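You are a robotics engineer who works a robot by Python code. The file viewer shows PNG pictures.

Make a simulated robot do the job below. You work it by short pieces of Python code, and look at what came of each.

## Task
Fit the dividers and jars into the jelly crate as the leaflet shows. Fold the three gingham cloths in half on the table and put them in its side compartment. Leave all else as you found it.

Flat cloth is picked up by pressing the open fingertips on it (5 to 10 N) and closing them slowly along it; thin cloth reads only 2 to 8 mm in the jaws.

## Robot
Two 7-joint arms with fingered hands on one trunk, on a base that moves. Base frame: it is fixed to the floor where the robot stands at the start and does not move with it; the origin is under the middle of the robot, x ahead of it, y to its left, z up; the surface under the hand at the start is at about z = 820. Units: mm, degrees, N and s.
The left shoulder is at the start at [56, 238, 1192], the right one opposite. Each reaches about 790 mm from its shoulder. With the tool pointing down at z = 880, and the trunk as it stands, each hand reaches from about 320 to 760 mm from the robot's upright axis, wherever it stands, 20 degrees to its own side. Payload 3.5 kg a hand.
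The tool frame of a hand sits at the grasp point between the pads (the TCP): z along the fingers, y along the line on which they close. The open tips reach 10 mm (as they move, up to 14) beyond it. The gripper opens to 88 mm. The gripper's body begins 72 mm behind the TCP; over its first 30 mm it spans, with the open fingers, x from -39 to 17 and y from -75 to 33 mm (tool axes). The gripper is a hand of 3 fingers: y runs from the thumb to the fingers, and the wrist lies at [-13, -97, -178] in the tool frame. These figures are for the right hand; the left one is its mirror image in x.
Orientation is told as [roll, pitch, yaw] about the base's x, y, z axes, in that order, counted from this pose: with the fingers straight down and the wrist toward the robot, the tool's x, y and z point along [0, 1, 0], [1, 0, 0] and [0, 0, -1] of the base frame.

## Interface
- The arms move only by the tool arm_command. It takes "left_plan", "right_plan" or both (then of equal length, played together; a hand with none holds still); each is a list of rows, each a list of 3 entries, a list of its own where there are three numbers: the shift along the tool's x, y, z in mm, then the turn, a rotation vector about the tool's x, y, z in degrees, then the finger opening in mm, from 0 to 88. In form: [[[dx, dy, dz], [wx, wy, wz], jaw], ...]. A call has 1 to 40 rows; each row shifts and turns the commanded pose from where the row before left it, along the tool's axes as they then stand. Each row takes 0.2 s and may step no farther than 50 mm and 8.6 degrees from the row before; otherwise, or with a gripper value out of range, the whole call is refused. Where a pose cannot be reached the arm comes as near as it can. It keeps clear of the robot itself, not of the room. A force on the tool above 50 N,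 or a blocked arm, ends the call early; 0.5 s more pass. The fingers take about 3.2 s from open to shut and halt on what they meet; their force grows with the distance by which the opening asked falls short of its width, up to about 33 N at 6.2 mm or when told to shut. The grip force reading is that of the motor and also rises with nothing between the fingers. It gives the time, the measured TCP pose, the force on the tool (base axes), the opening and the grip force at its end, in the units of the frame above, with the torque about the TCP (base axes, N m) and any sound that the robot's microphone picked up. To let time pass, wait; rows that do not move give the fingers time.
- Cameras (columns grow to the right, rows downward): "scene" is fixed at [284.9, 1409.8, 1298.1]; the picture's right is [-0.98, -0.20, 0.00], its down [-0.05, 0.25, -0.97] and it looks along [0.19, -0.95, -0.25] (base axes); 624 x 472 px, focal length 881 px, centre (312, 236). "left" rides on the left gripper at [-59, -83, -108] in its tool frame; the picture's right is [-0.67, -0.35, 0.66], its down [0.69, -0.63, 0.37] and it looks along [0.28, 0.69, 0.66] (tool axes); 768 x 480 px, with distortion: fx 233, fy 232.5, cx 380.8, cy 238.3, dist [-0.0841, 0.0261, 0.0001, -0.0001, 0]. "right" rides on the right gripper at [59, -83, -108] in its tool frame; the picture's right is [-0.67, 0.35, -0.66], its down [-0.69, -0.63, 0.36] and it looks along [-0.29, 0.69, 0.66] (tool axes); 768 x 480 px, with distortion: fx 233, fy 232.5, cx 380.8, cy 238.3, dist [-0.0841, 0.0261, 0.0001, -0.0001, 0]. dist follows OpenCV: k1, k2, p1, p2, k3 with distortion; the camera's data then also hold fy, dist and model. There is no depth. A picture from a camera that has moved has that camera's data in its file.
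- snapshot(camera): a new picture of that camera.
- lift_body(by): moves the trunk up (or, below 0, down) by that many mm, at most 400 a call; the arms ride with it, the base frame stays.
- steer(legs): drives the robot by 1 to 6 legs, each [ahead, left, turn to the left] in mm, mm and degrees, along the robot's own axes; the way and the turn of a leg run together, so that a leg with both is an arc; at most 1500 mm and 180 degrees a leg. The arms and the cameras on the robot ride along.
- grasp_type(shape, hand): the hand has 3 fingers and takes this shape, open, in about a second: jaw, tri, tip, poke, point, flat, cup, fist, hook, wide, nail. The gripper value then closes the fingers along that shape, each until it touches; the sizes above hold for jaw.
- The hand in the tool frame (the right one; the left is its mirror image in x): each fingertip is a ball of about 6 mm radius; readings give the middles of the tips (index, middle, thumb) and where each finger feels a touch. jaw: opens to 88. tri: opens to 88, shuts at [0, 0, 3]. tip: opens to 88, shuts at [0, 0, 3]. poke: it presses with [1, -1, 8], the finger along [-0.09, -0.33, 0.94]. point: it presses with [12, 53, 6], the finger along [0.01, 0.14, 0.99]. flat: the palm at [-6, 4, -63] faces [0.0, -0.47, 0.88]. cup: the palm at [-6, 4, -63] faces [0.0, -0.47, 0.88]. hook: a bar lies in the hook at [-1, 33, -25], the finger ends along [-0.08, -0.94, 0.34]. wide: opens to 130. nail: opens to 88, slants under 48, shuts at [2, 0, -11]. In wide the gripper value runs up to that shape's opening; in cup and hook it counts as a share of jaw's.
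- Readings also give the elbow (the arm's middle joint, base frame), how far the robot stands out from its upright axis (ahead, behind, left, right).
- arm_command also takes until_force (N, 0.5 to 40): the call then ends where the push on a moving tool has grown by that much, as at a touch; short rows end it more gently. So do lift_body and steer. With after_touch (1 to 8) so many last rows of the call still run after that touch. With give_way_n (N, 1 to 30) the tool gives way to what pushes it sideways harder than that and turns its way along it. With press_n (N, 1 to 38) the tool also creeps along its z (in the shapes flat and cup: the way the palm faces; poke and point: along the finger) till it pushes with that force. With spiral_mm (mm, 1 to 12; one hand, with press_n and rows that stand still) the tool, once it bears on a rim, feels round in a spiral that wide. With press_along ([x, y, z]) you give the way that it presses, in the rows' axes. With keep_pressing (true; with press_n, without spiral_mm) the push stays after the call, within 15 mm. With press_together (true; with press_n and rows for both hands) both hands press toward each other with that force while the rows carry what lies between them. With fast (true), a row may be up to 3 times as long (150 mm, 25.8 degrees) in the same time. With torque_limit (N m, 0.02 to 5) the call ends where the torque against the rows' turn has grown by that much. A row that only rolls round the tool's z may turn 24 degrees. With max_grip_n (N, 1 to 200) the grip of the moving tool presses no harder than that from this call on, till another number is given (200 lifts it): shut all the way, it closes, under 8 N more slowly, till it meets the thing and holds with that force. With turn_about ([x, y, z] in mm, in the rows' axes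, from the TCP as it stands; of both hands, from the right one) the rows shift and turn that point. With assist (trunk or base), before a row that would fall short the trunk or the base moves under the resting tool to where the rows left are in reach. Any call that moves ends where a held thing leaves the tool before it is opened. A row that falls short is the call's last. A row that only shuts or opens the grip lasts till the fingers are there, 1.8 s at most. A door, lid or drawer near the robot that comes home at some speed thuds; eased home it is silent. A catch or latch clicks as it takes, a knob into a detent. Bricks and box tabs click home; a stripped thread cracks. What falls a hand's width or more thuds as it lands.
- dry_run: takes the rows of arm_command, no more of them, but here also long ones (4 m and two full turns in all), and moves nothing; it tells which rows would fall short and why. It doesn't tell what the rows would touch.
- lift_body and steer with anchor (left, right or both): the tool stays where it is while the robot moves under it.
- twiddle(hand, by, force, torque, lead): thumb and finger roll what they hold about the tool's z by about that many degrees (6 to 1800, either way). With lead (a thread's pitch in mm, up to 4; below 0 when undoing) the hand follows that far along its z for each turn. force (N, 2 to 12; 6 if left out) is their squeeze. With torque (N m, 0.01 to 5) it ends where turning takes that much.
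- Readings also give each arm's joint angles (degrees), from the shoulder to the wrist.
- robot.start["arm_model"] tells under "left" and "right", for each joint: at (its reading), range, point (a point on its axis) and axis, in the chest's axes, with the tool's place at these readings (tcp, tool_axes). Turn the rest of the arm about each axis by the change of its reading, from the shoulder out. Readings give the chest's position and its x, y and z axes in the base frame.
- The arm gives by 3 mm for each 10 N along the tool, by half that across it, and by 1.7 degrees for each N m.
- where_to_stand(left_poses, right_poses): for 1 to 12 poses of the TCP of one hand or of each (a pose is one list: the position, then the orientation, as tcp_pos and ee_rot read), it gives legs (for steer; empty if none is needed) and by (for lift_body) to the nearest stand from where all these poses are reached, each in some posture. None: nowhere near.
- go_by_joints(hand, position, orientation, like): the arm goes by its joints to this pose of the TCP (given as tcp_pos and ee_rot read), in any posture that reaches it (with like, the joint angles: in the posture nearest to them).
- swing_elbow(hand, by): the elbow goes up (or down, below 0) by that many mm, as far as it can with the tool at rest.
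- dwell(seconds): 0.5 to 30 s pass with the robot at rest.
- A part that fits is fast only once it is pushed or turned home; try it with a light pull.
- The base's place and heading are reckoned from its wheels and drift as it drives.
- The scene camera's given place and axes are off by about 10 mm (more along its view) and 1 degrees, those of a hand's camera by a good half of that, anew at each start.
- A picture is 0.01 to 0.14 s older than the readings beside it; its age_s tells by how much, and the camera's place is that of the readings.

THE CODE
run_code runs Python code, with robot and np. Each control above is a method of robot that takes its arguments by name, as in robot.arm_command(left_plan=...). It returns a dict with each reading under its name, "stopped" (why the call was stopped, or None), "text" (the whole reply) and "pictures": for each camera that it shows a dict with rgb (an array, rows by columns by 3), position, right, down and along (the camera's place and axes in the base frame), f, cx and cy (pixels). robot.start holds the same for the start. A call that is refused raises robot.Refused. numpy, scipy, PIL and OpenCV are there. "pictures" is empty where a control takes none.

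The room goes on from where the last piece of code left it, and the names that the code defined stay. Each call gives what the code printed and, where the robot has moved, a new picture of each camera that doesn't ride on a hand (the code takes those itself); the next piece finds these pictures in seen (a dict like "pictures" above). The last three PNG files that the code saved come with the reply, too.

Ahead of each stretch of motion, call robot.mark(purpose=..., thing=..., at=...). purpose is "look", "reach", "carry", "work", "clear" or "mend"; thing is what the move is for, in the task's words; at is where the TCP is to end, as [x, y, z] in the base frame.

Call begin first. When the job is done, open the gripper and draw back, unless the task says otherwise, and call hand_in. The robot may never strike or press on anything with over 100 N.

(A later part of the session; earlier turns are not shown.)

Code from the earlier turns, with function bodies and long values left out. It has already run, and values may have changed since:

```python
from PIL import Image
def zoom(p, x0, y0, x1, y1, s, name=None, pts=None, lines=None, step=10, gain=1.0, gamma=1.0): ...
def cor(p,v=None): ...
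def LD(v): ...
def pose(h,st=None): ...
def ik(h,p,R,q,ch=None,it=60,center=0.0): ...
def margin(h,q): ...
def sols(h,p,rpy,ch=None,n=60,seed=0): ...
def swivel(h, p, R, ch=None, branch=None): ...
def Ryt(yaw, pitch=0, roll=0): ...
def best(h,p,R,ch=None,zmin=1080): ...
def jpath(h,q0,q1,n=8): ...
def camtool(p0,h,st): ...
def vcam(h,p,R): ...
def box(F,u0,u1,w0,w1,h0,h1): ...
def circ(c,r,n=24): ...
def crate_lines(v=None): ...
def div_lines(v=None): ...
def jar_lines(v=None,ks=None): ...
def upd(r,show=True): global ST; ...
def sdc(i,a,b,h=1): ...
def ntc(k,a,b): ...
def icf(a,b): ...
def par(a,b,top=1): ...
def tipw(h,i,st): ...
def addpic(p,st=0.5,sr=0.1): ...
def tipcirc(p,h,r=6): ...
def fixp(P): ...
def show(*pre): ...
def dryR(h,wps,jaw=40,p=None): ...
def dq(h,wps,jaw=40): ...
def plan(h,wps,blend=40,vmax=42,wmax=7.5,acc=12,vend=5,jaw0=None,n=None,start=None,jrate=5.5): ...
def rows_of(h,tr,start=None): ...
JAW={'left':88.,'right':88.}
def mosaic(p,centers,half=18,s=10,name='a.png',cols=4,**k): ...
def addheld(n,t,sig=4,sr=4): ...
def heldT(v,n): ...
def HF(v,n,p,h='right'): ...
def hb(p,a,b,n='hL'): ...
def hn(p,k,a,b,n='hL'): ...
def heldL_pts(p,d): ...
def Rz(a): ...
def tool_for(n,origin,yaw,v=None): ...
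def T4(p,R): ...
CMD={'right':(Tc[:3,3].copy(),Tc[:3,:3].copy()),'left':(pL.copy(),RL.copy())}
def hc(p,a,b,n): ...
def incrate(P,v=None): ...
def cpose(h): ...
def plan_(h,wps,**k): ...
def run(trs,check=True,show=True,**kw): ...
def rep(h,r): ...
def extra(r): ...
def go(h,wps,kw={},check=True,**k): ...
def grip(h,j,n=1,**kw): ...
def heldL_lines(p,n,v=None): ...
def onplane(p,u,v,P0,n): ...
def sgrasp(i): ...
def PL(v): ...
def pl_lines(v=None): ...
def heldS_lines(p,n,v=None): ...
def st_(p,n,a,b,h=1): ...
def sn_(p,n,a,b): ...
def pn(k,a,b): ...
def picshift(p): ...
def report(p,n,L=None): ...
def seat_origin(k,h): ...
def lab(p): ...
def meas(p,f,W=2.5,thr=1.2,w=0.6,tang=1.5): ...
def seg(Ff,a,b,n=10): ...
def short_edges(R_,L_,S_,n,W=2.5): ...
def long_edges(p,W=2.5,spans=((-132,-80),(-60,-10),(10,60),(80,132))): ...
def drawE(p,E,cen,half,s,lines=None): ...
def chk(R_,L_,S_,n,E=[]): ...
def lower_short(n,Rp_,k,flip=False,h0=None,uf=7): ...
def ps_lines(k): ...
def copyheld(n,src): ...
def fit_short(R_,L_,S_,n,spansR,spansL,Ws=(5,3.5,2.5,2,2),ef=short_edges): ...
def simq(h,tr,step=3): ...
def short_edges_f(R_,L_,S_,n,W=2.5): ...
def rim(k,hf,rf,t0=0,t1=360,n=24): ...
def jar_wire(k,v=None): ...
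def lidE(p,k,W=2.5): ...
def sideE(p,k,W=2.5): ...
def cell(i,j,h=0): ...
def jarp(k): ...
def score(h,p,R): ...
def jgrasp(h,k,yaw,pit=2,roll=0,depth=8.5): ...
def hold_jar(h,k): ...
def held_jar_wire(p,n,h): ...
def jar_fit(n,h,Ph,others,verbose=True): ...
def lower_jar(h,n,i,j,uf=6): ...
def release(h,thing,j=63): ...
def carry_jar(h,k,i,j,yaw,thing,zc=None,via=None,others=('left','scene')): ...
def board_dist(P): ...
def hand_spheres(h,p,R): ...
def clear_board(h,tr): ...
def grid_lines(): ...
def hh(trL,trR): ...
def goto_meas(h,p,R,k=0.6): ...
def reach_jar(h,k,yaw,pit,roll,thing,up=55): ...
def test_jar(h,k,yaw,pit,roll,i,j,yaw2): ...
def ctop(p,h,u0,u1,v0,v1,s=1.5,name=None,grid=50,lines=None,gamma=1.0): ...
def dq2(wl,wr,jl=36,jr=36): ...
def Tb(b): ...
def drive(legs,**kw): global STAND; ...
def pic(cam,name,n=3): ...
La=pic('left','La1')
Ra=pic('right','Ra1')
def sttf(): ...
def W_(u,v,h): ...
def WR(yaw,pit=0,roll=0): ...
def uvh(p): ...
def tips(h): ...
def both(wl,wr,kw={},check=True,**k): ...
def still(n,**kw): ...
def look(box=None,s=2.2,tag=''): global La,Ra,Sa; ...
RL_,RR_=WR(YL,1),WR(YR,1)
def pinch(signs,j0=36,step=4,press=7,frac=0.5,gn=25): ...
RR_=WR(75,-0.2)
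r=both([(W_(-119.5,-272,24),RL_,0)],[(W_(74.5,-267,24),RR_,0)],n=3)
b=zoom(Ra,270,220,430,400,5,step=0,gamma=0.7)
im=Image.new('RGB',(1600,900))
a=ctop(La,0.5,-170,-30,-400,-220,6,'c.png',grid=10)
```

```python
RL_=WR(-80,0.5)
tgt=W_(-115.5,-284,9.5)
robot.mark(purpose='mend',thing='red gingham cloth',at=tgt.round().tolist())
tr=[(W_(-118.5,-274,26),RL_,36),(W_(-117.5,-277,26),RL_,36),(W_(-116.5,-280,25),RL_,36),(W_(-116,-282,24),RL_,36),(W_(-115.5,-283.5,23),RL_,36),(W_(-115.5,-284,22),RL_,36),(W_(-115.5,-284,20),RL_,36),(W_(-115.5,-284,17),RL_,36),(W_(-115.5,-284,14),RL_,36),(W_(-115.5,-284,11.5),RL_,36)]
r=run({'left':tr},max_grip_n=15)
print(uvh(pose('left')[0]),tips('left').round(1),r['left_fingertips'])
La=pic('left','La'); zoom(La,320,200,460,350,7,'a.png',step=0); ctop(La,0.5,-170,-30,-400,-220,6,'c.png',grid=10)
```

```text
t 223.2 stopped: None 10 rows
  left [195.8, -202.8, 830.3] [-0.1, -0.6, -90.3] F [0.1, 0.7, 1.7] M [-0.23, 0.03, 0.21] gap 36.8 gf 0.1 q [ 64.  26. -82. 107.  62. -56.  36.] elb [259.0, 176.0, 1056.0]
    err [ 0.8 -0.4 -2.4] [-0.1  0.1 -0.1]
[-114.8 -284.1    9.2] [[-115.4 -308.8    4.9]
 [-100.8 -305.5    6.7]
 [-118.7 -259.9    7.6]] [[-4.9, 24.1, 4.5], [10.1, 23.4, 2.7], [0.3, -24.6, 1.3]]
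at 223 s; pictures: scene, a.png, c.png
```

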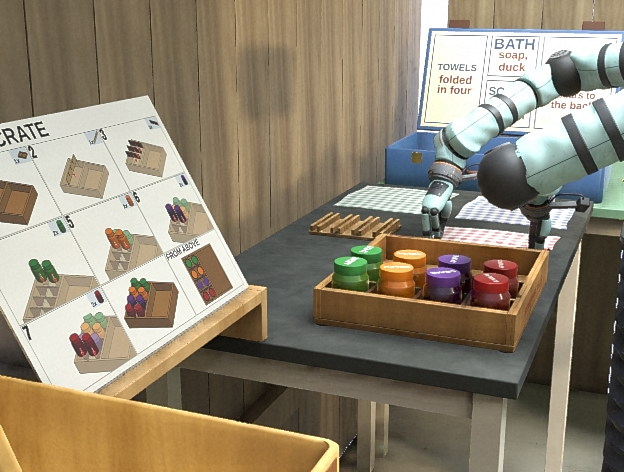

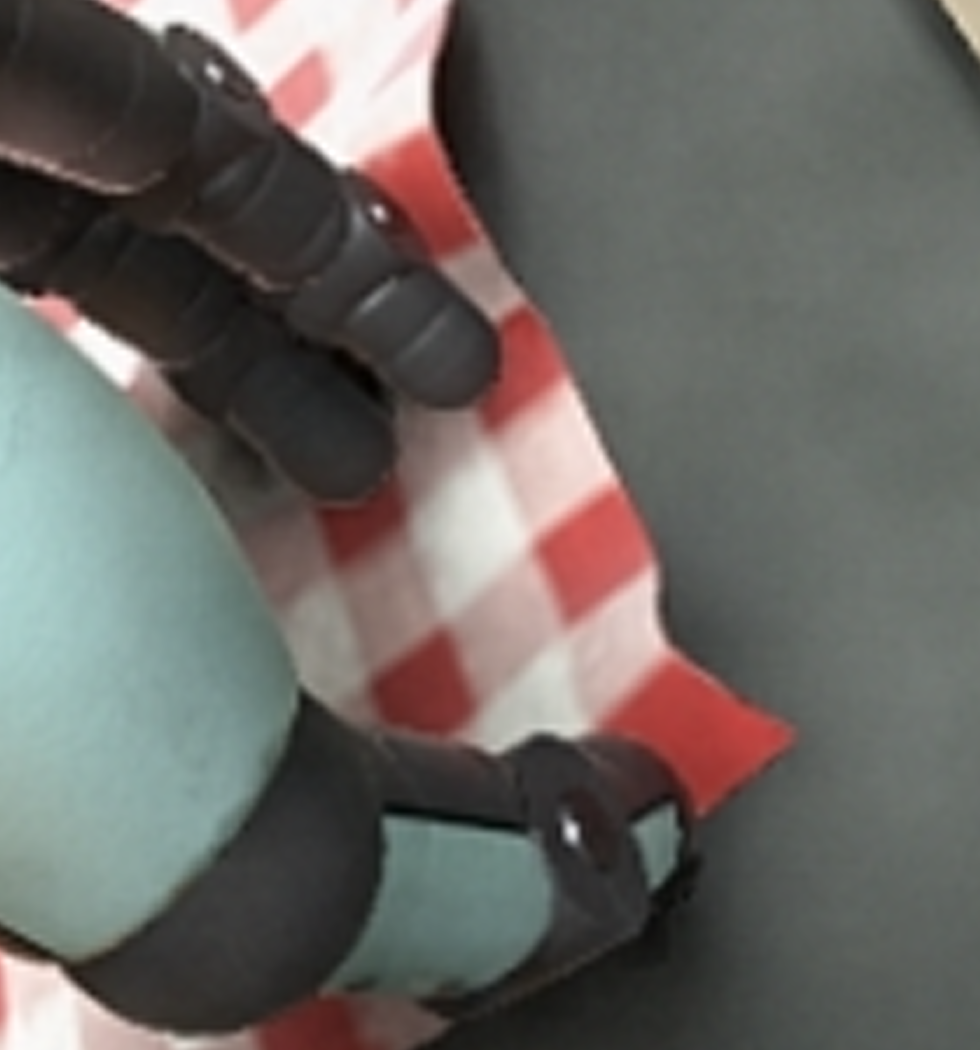

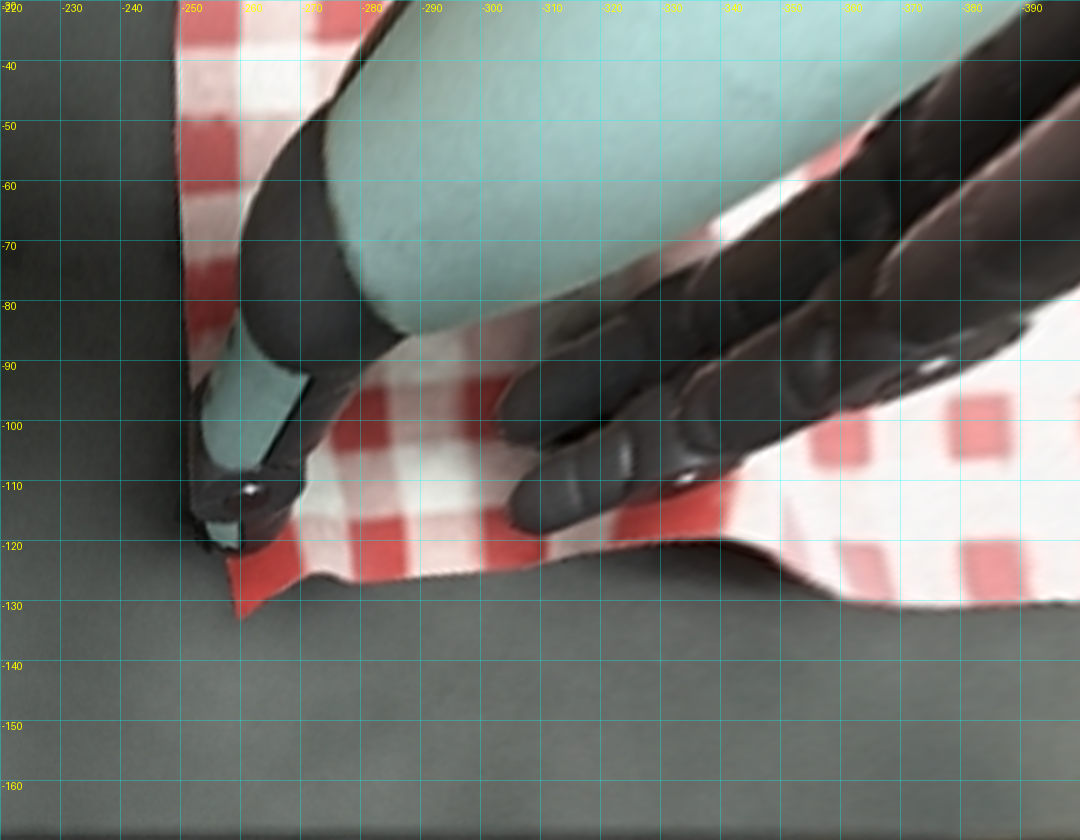

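```python
rows=[[[0,0,0],[0,0,0],36]]*3+[[[0,0,0],[0,0,0],0]]*2
r=upd(robot.arm_command(left_plan=rows,press_n=8,max_grip_n=15),False); print(r['time'],r['stopped'])
h='left'; JAW[h]=0; CMD[h]=pose(h); rep(h,r); print('   ',uvh(pose(h)[0]),r[h+'_fingertips'],r.get(h+'_touch'))
extra(r)
La=pic('left','La'); zoom(La,320,200,460,350,7,'a.png',step=0); Ra=pic('right','Ra'); zoom(Ra,0,30,420,480,2.5,'b.png',step=0)
```

```text
226.4 None
  left [195.5, -202.8, 828.2] [-0.1, -0.7, -90.3] F [-1.2, 1.9, 7.1] M [-0.14, -0.43, 0.22] gap 11.1 gf 14.8 q [ 64.  26. -83. 107.  61. -55.  35.] elb [258.0, 175.0, 1054.0]
    [-115.  -284.2    7.1] [[-4.8, 8.7, 1.3], [8.8, 8.0, 1.6], [0.6, -2.8, -1.3]] None
at 226 s; pictures: scene, a.png, b.png
```

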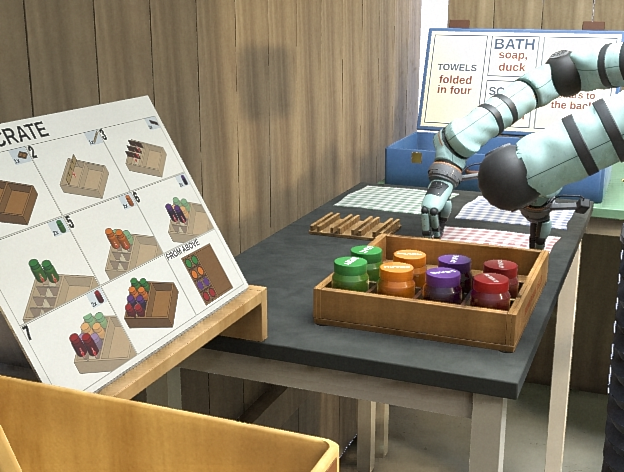

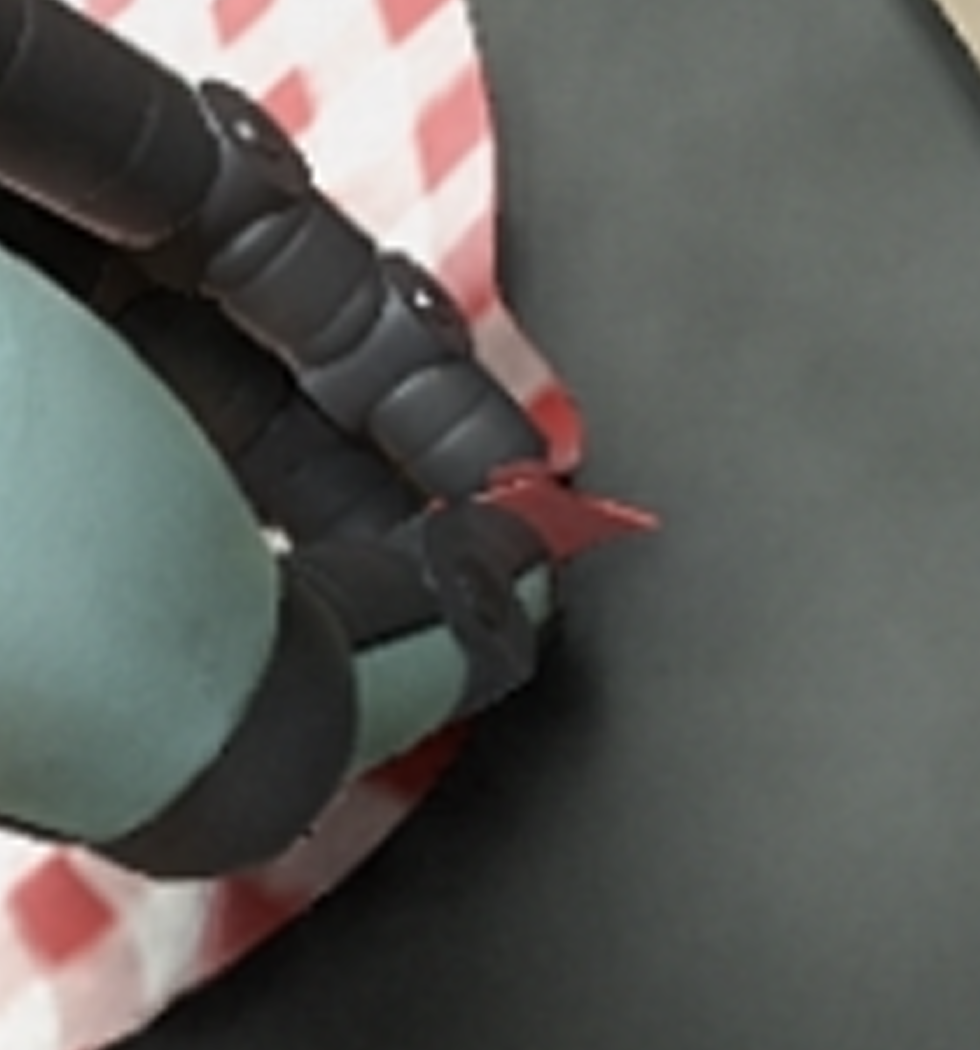

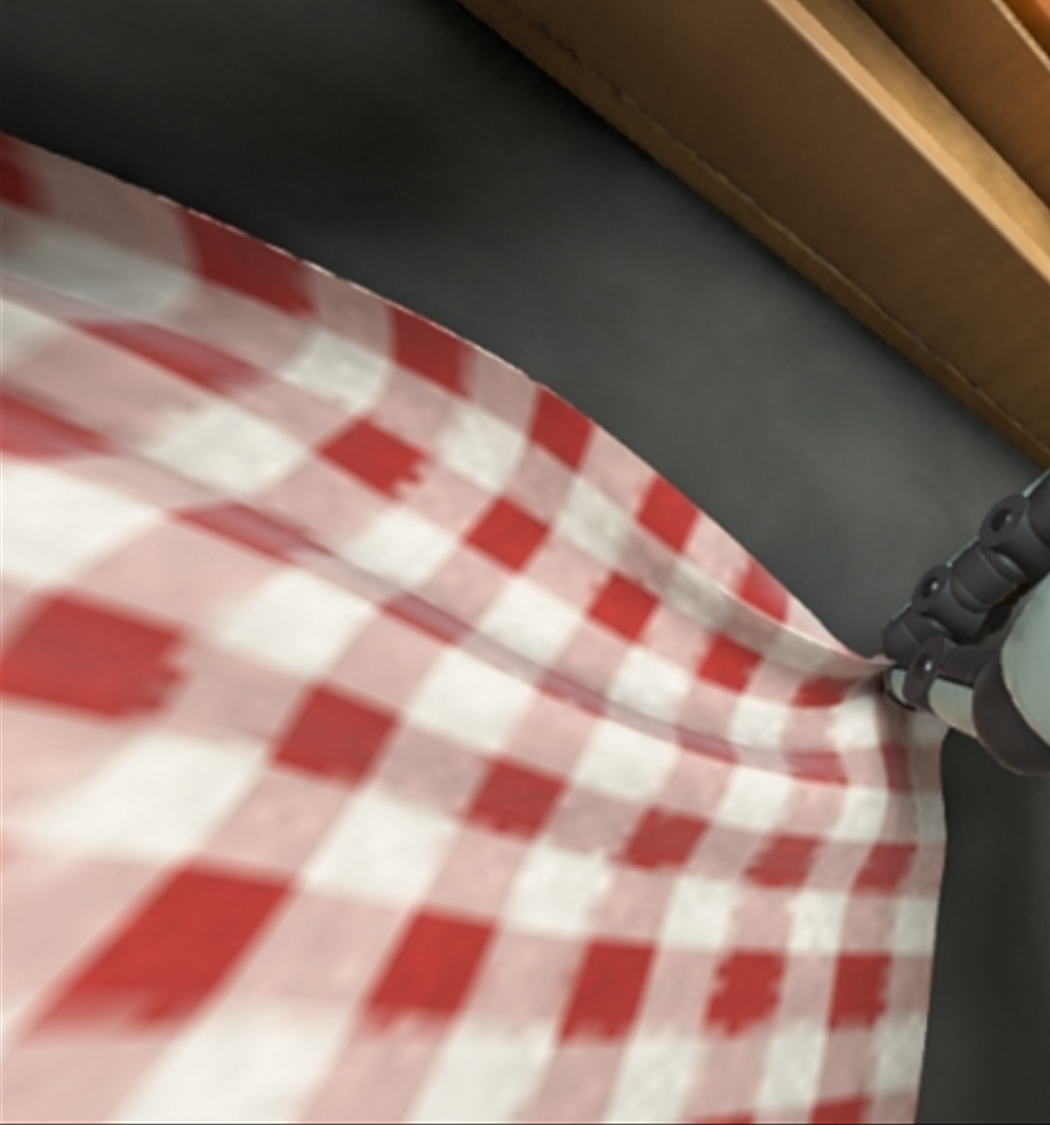

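```python
wl=[(W_(-116,-287,30),RL_,0),(W_(-117,-305,52),RL_,0),(W_(-118,-335,68),RL_,0)]
wr=[(W_(76,-273,42),RR_,0),(W_(77,-297,66),RR_,0),(W_(78,-332,82),RR_,0)]
print(dq2([(w[0],w[1]) for w in wl]+[(W_(-118,-400,55),WR(-80,-15)),(W_(-118,-428,25),WR(-80,-25))],[(w[0],w[1]) for w in wr]+[(W_(79,-412,62),WR(75,15)),(W_(79,-444,25),WR(75,25))],0,0))
print(WR(-80,-25)[:,2],WR(75,25)[:,2],WR(-80,25)[:,2])
robot.mark(purpose='work',thing='red gingham cloth',at=wl[-1][0].round().tolist())
r=both(wl,wr,blend=15,vmax=16,acc=4)
for h in ('left','right'): print(r[h+'_fingertips'])
look()
```

```text
left hand would fall short: row 5 (row 5: the arm would meet the robot's body; short by 9.0 mm and 2.0 degrees; no clear posture reaches the last pose from here; it does 
[ 0.   0.4 -0.9] [ 0.2  0.4 -0.9] [-0.  -0.4 -0.9]
t 228.5 stopped: None 8 rows
  left [184.1, -253.0, 887.8] [-0.1, -0.5, -90.3] F [2.2, -0.8, -0.6] M [-0.06, 0.26, -0.14] gap 6.1 gf 14.5 q [ 73.  19. -79. 105.  69. -62.  42.] elb [270.0, 124.0, 1088.0]
    err [ 0.6 -0.8 -1.4] [ 0.   0.1 -0.1]
  right [377.2, -285.3, 899.7] [0.0, 0.2, 65.0] F [0.1, 1.0, 1.3] M [-0.24, 0.35, 0.09] gap 0.0 gf 25.3 q [ 76.  57. -84.  89. 125. -47. -31.] elb [113.0, -517.0, 1176.0]
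    err [ 0.3 -1.3 -3.5] [0.  0.  0.2]
  uvh [-117.4 -335.6   66.7] [  78.4 -333.1   78.6]
[[-4.8, 8.6, 2.2], [8.2, 7.0, 2.4], [-1.0, -1.7, 0.1]]
[[4.1, -7.5, 0.2], [-6.6, -1.7, 0.3], [-1.9, -11.2, 1.0]]
at 228 s; pictures: scene, a.png, b.png
```

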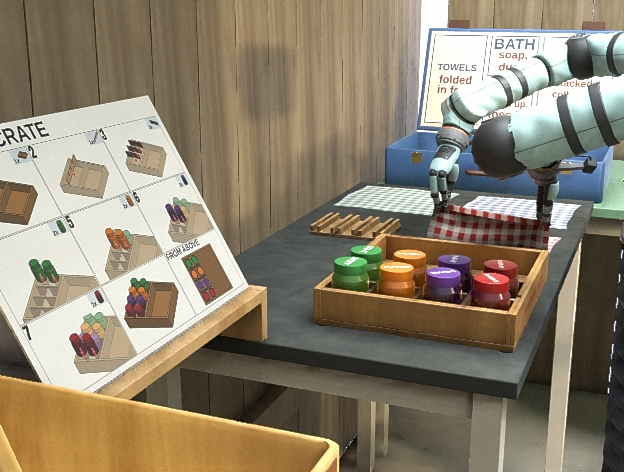

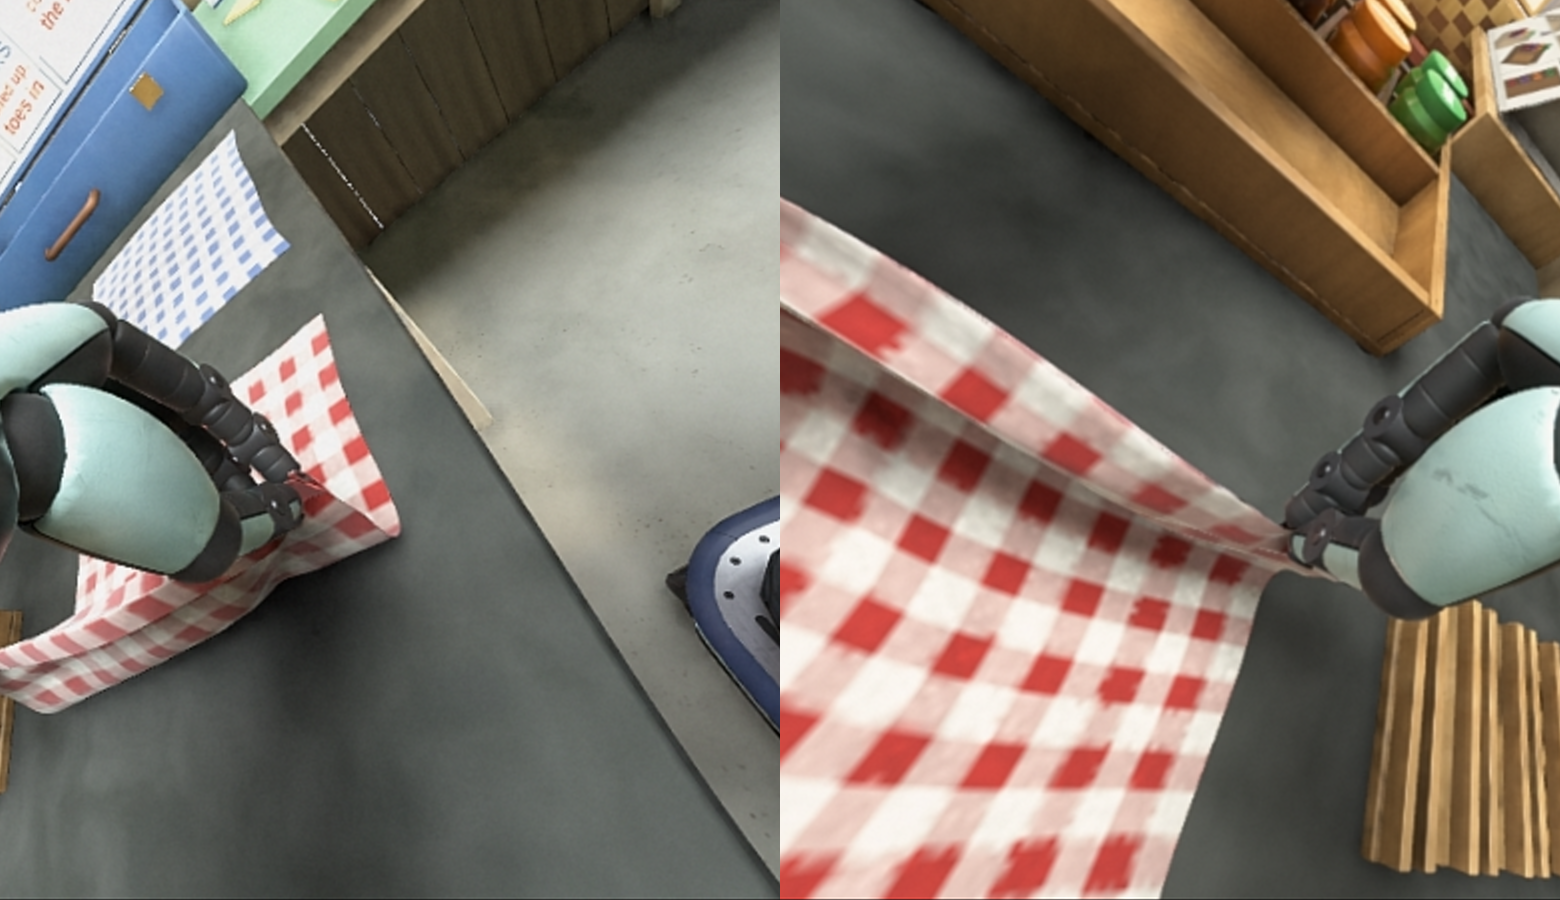

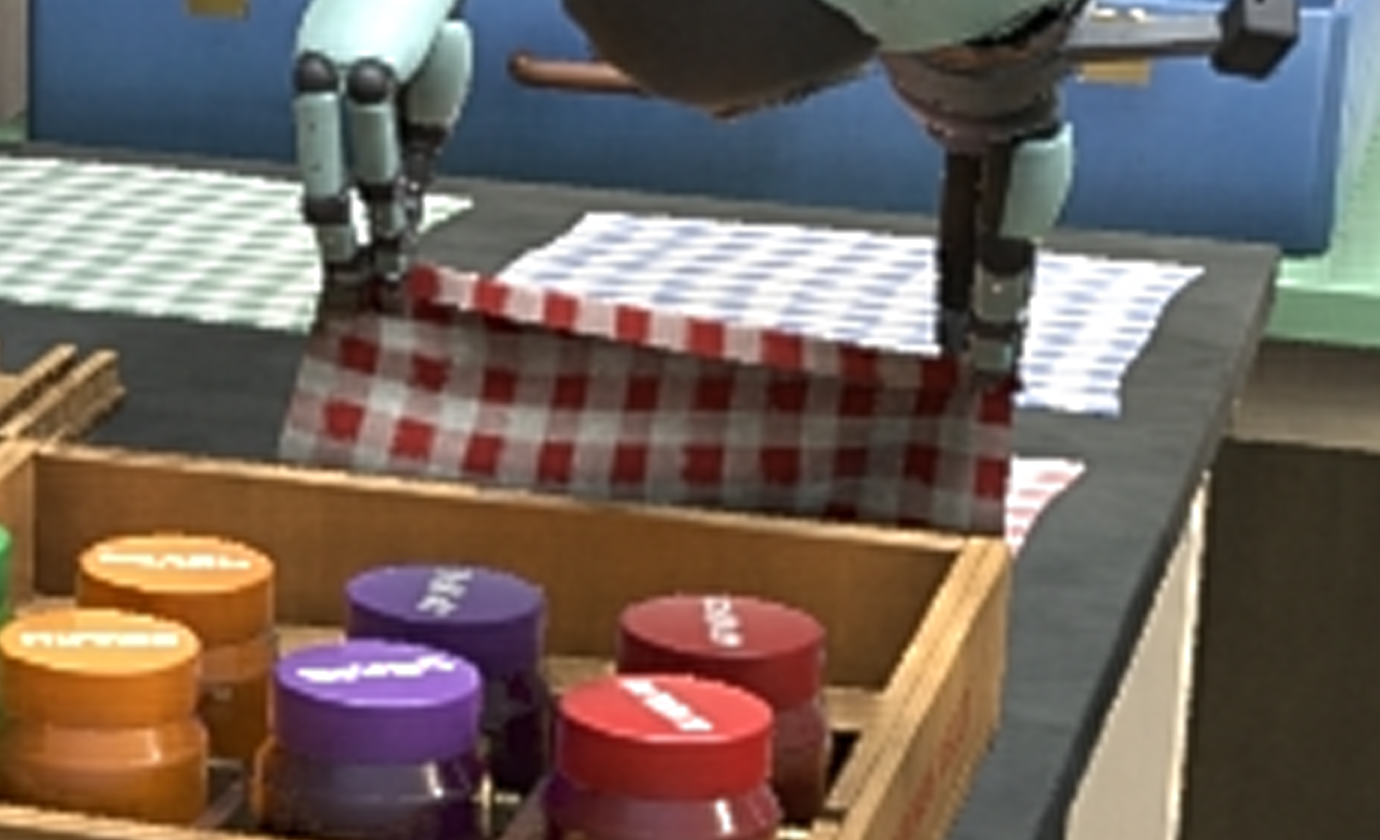

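```python
a=ctop(La,0.5,-180,130,-520,-280,3,grid=20); b=ctop(Ra,0.5,-180,130,-520,-280,3,grid=20)
im=Image.new('RGB',(1440,930)); im.paste(a,(0,0)); im.paste(b,(720,0)); im.save('c.png')
for yl,pl in [(-80,0),(-80,-10),(-80,-18),(-90,-15),(-90,-25),(-70,-15)]:
    print(yl,pl,dq2([(W_(-118,-400,55),WR(yl,pl/2)),(W_(-118,-428,25),WR(yl,pl)),(W_(-118,-450,45),WR(yl,pl))],[(W_(79,-412,62),WR(75,15)),(W_(79,-444,25),WR(75,25)),(W_(79,-465,45),WR(75,25))],0,0))
```

```text
-80 0 every row is in reach
-80 -10 every row is in reach
-80 -18 left hand would fall short: row 3 (row 3: the arm would meet the robot's body; short by 16.0 mm and 0.0 degrees; the last pose is in reach with the trunk moved by -50.0 m
-90 -15 every row is in reach
-90 -25 left hand would fall short: row 2, 3 (row 2: the arm would meet the robot's body; short by 10.0 mm and 3.0 degrees; no clear posture reaches the last pose from here; it d
-70 -15 every row is in reach
at 228 s; pictures: scene, c.png
```

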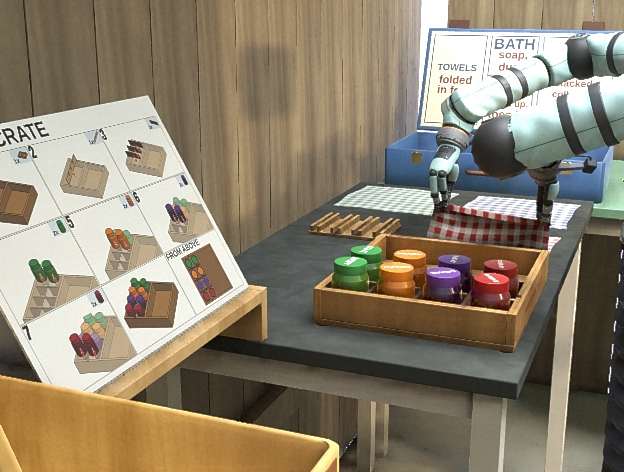

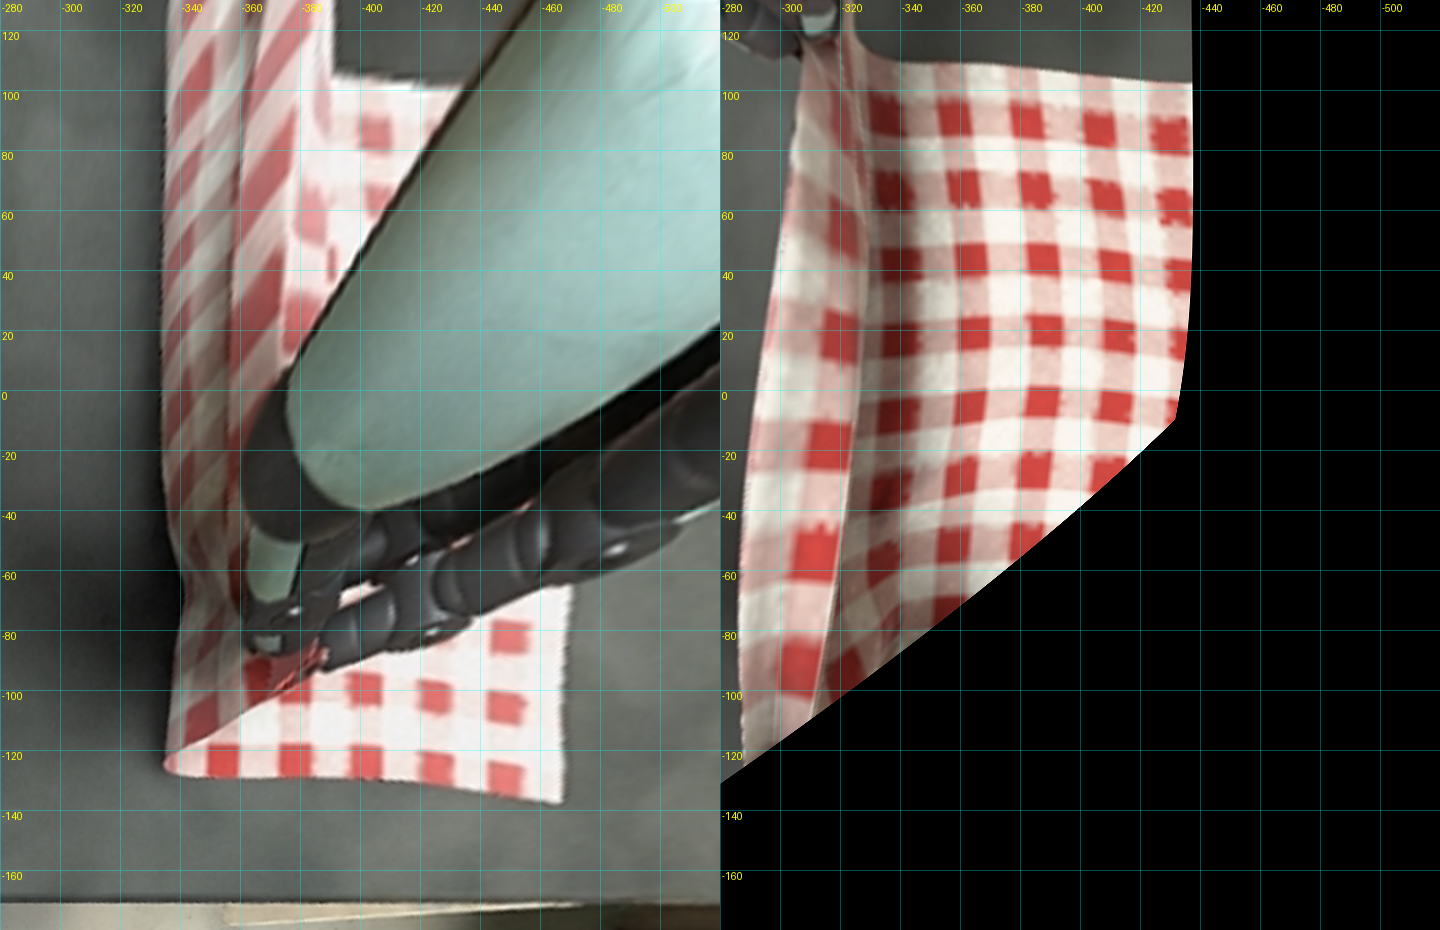

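```python
wl=[(W_(-119,-368,70),WR(-80,-3),0),(W_(-120,-405,52),WR(-80,-8),0),(W_(-121,-426,22),WR(-80,-12),0)]
wr=[(W_(78,-372,82),WR(75,5),0),(W_(77,-414,60),WR(75,13),0),(W_(76,-440,24),WR(75,20),0)]
robot.mark(purpose='work',thing='red gingham cloth',at=wl[-1][0].round().tolist())
r=both(wl,wr,blend=15,vmax=16,acc=4)
look()
a=ctop(La,0.5,-180,130,-520,-280,3,grid=20); b=ctop(Ra,0.5,-180,130,-520,-280,3,grid=20)
im=Image.new('RGB',(1440,930)); im.paste(a,(0,0)); im.paste(b,(720,0)); im.save('c.png')
```

```text
t 231.0 stopped: None 10 rows
  left [165.2, -342.2, 840.8] [0.1, 12.1, -90.1] F [-0.4, -1.8, 2.1] M [-0.1, -0.33, 0.16] gap 4.8 gf 14.3 q [ 84.  -6. -87.  71.  84. -62.  35.] elb [222.0, -8.0, 1109.0]
    err [ 0.8 -1.  -2.4] [ 0.1 -0.1  0.1]
  right [356.1, -391.4, 841.9] [0.1, -19.8, 65.1] F [-1.6, 1.2, 1.2] M [-0.18, 0.16, 0.39] gap 0.0 gf 24.7 q [ 43.  57. -50.  71. 148. -63. -70.] elb [30.0, -543.0, 1071.0]
    err [ 0.4 -1.4 -3.3] [-0.1  0.2  0.4]
  uvh [-120.1 -426.8   19.7] [  76.5 -441.3   20.8]
at 231 s; pictures: scene, a.png, b.png, c.png
```

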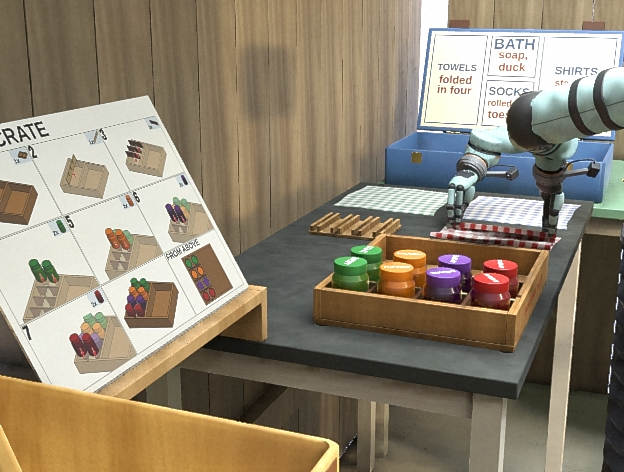

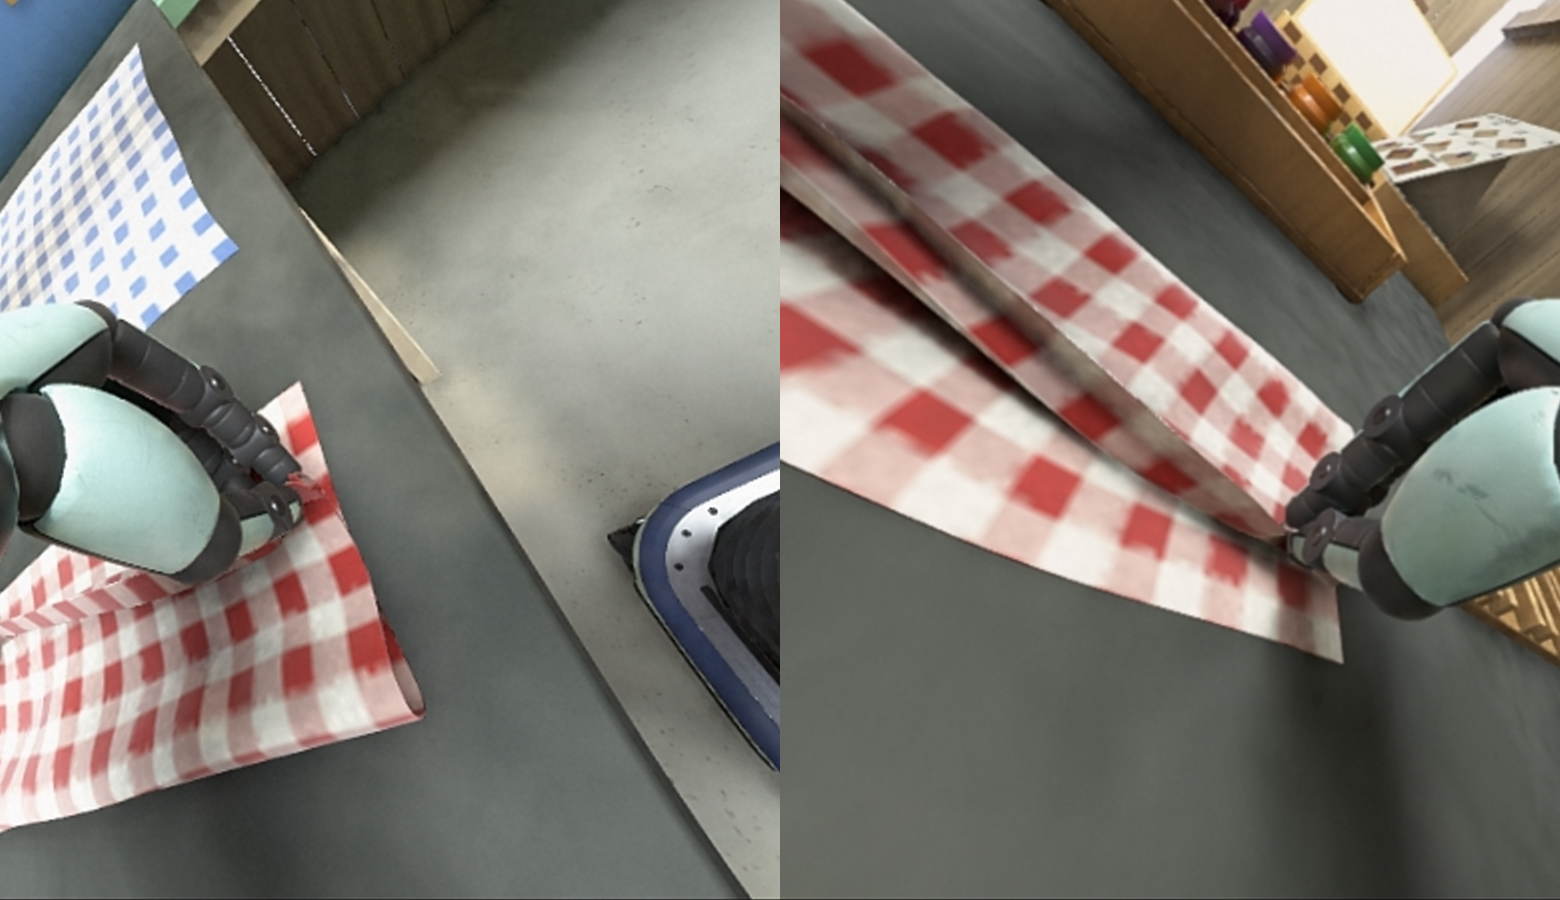

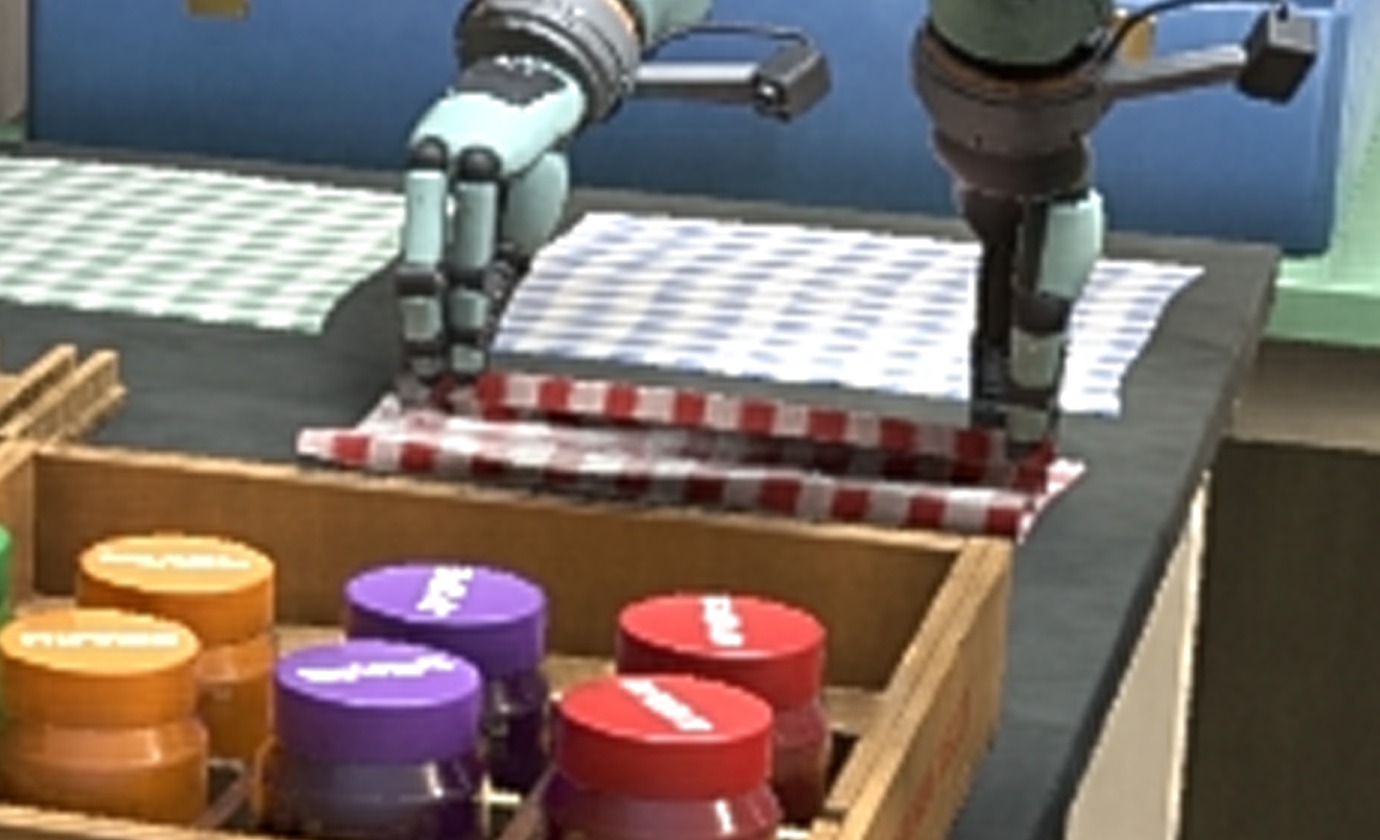

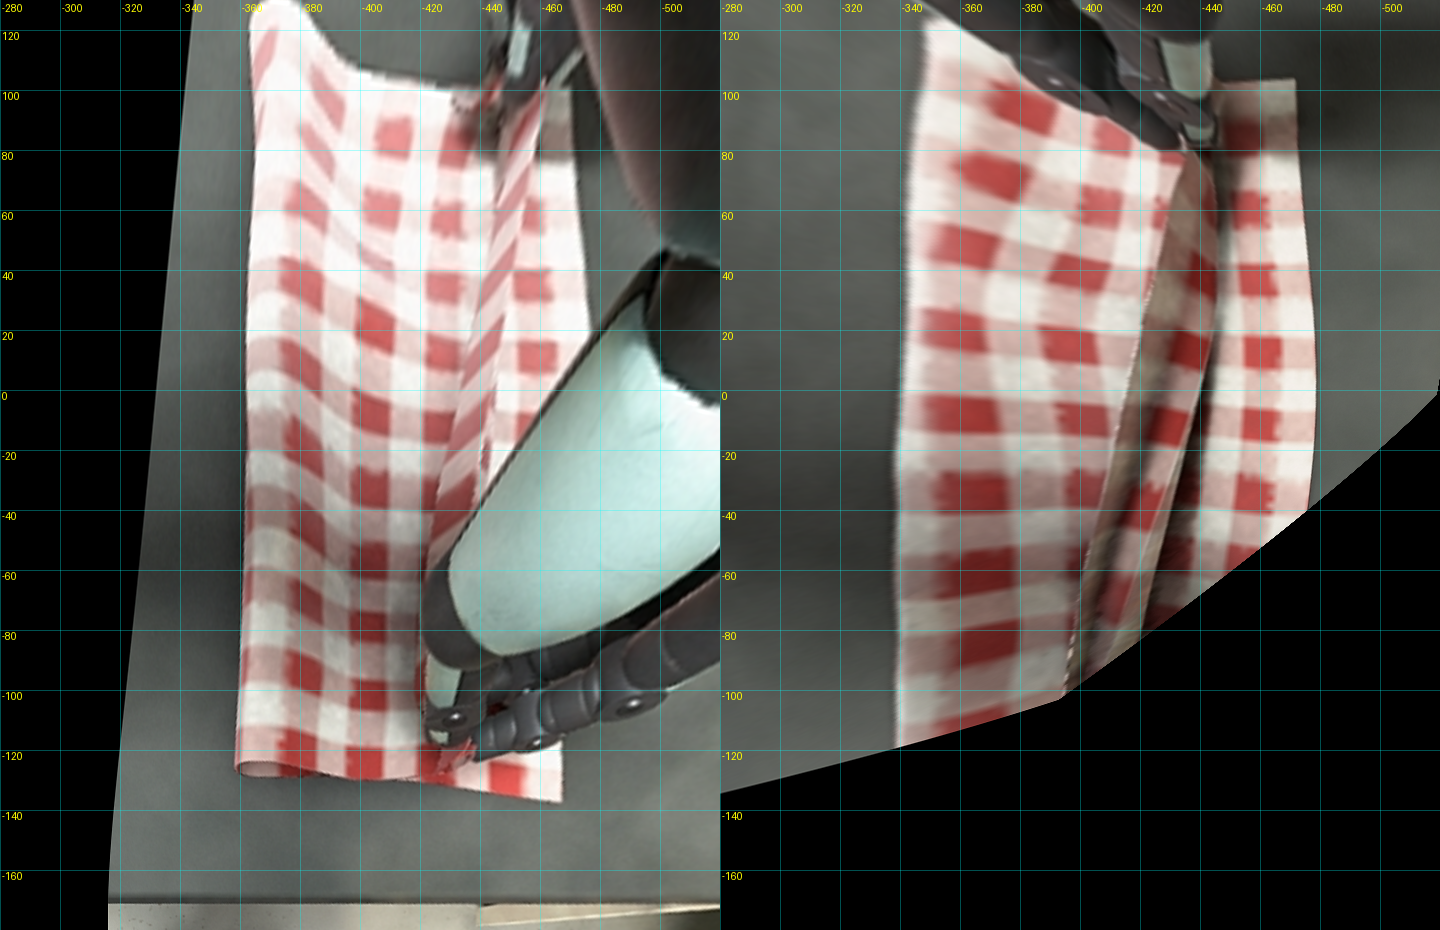

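```python
RLa,RRa=WR(-80,-12),WR(75,20)
trL=[(W_(-121,-425,22),RLa,36),(W_(-121,-424,22),RLa,36),(W_(-121,-424,23),RLa,36),(W_(-121,-425,25),RLa,36),(W_(-121,-427,29),RLa,36),(W_(-121,-429,35),RLa,36),(W_(-121,-430,43),WR(-80,-11),36),(W_(-120,-428,52),WR(-80,-9),36),(W_(-119,-423,58),WR(-80,-7),36),(W_(-118,-418,61),WR(-80,-5),36)]
trR=[(W_(76,-440,24),RRa,36),(W_(76,-440,24),RRa,36),(W_(76,-440,26),RRa,36),(W_(76,-441,29),RRa,36),(W_(76,-442,33),RRa,36),(W_(76,-443,39),RRa,36),(W_(76,-443,47),WR(75,18),36),(W_(77,-440,55),WR(75,15),36),(W_(78,-434,61),WR(75,11),36),(W_(79,-428,64),WR(75,8),36)]
robot.mark(purpose='clear',thing='red gingham cloth',at=trL[-1][0].round().tolist())
r=run({'left':trL,'right':trR})
def tops(u0=-180,u1=130,v0=-520,v1=-280,s=3,h=0.5):
    a=ctop(La,h,u0,u1,v0,v1,s,grid=20); b=ctop(Ra,h,u0,u1,v0,v1,s,grid=20)
    im=Image.new('RGB',(a.width*2,a.height)); im.paste(a,(0,0)); im.paste(b,(a.width,0)); im.save('c.png')
look(); tops()
```

```text
t 233.4 stopped: None 10 rows
  left [169.3, -334.7, 880.8] [0.2, 5.0, -90.0] F [-1.0, -1.9, 1.0] M [0.06, -0.25, -0.09] gap 35.9 gf 0.1 q [ 88.   2. -87.  83.  79. -56.  42.] elb [249.0, 19.0, 1137.0]
    err [ 0.6 -0.9 -1.4] [-0.  -0.2  0.2]
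  right [362.0, -380.2, 882.3] [-0.1, -7.9, 65.2] F [2.8, -0.2, -0.5] M [0.18, 0.28, 0.23] gap 36.8 gf 0.0 q [ 52.  62. -55.  82. 133. -62. -49.] elb [46.0, -551.0, 1111.0]
    err [ 1.2 -1.5 -2.9] [-0.1 -0.1  0.4]
at 233 s; pictures: scene, a.png, b.png, c.png
```

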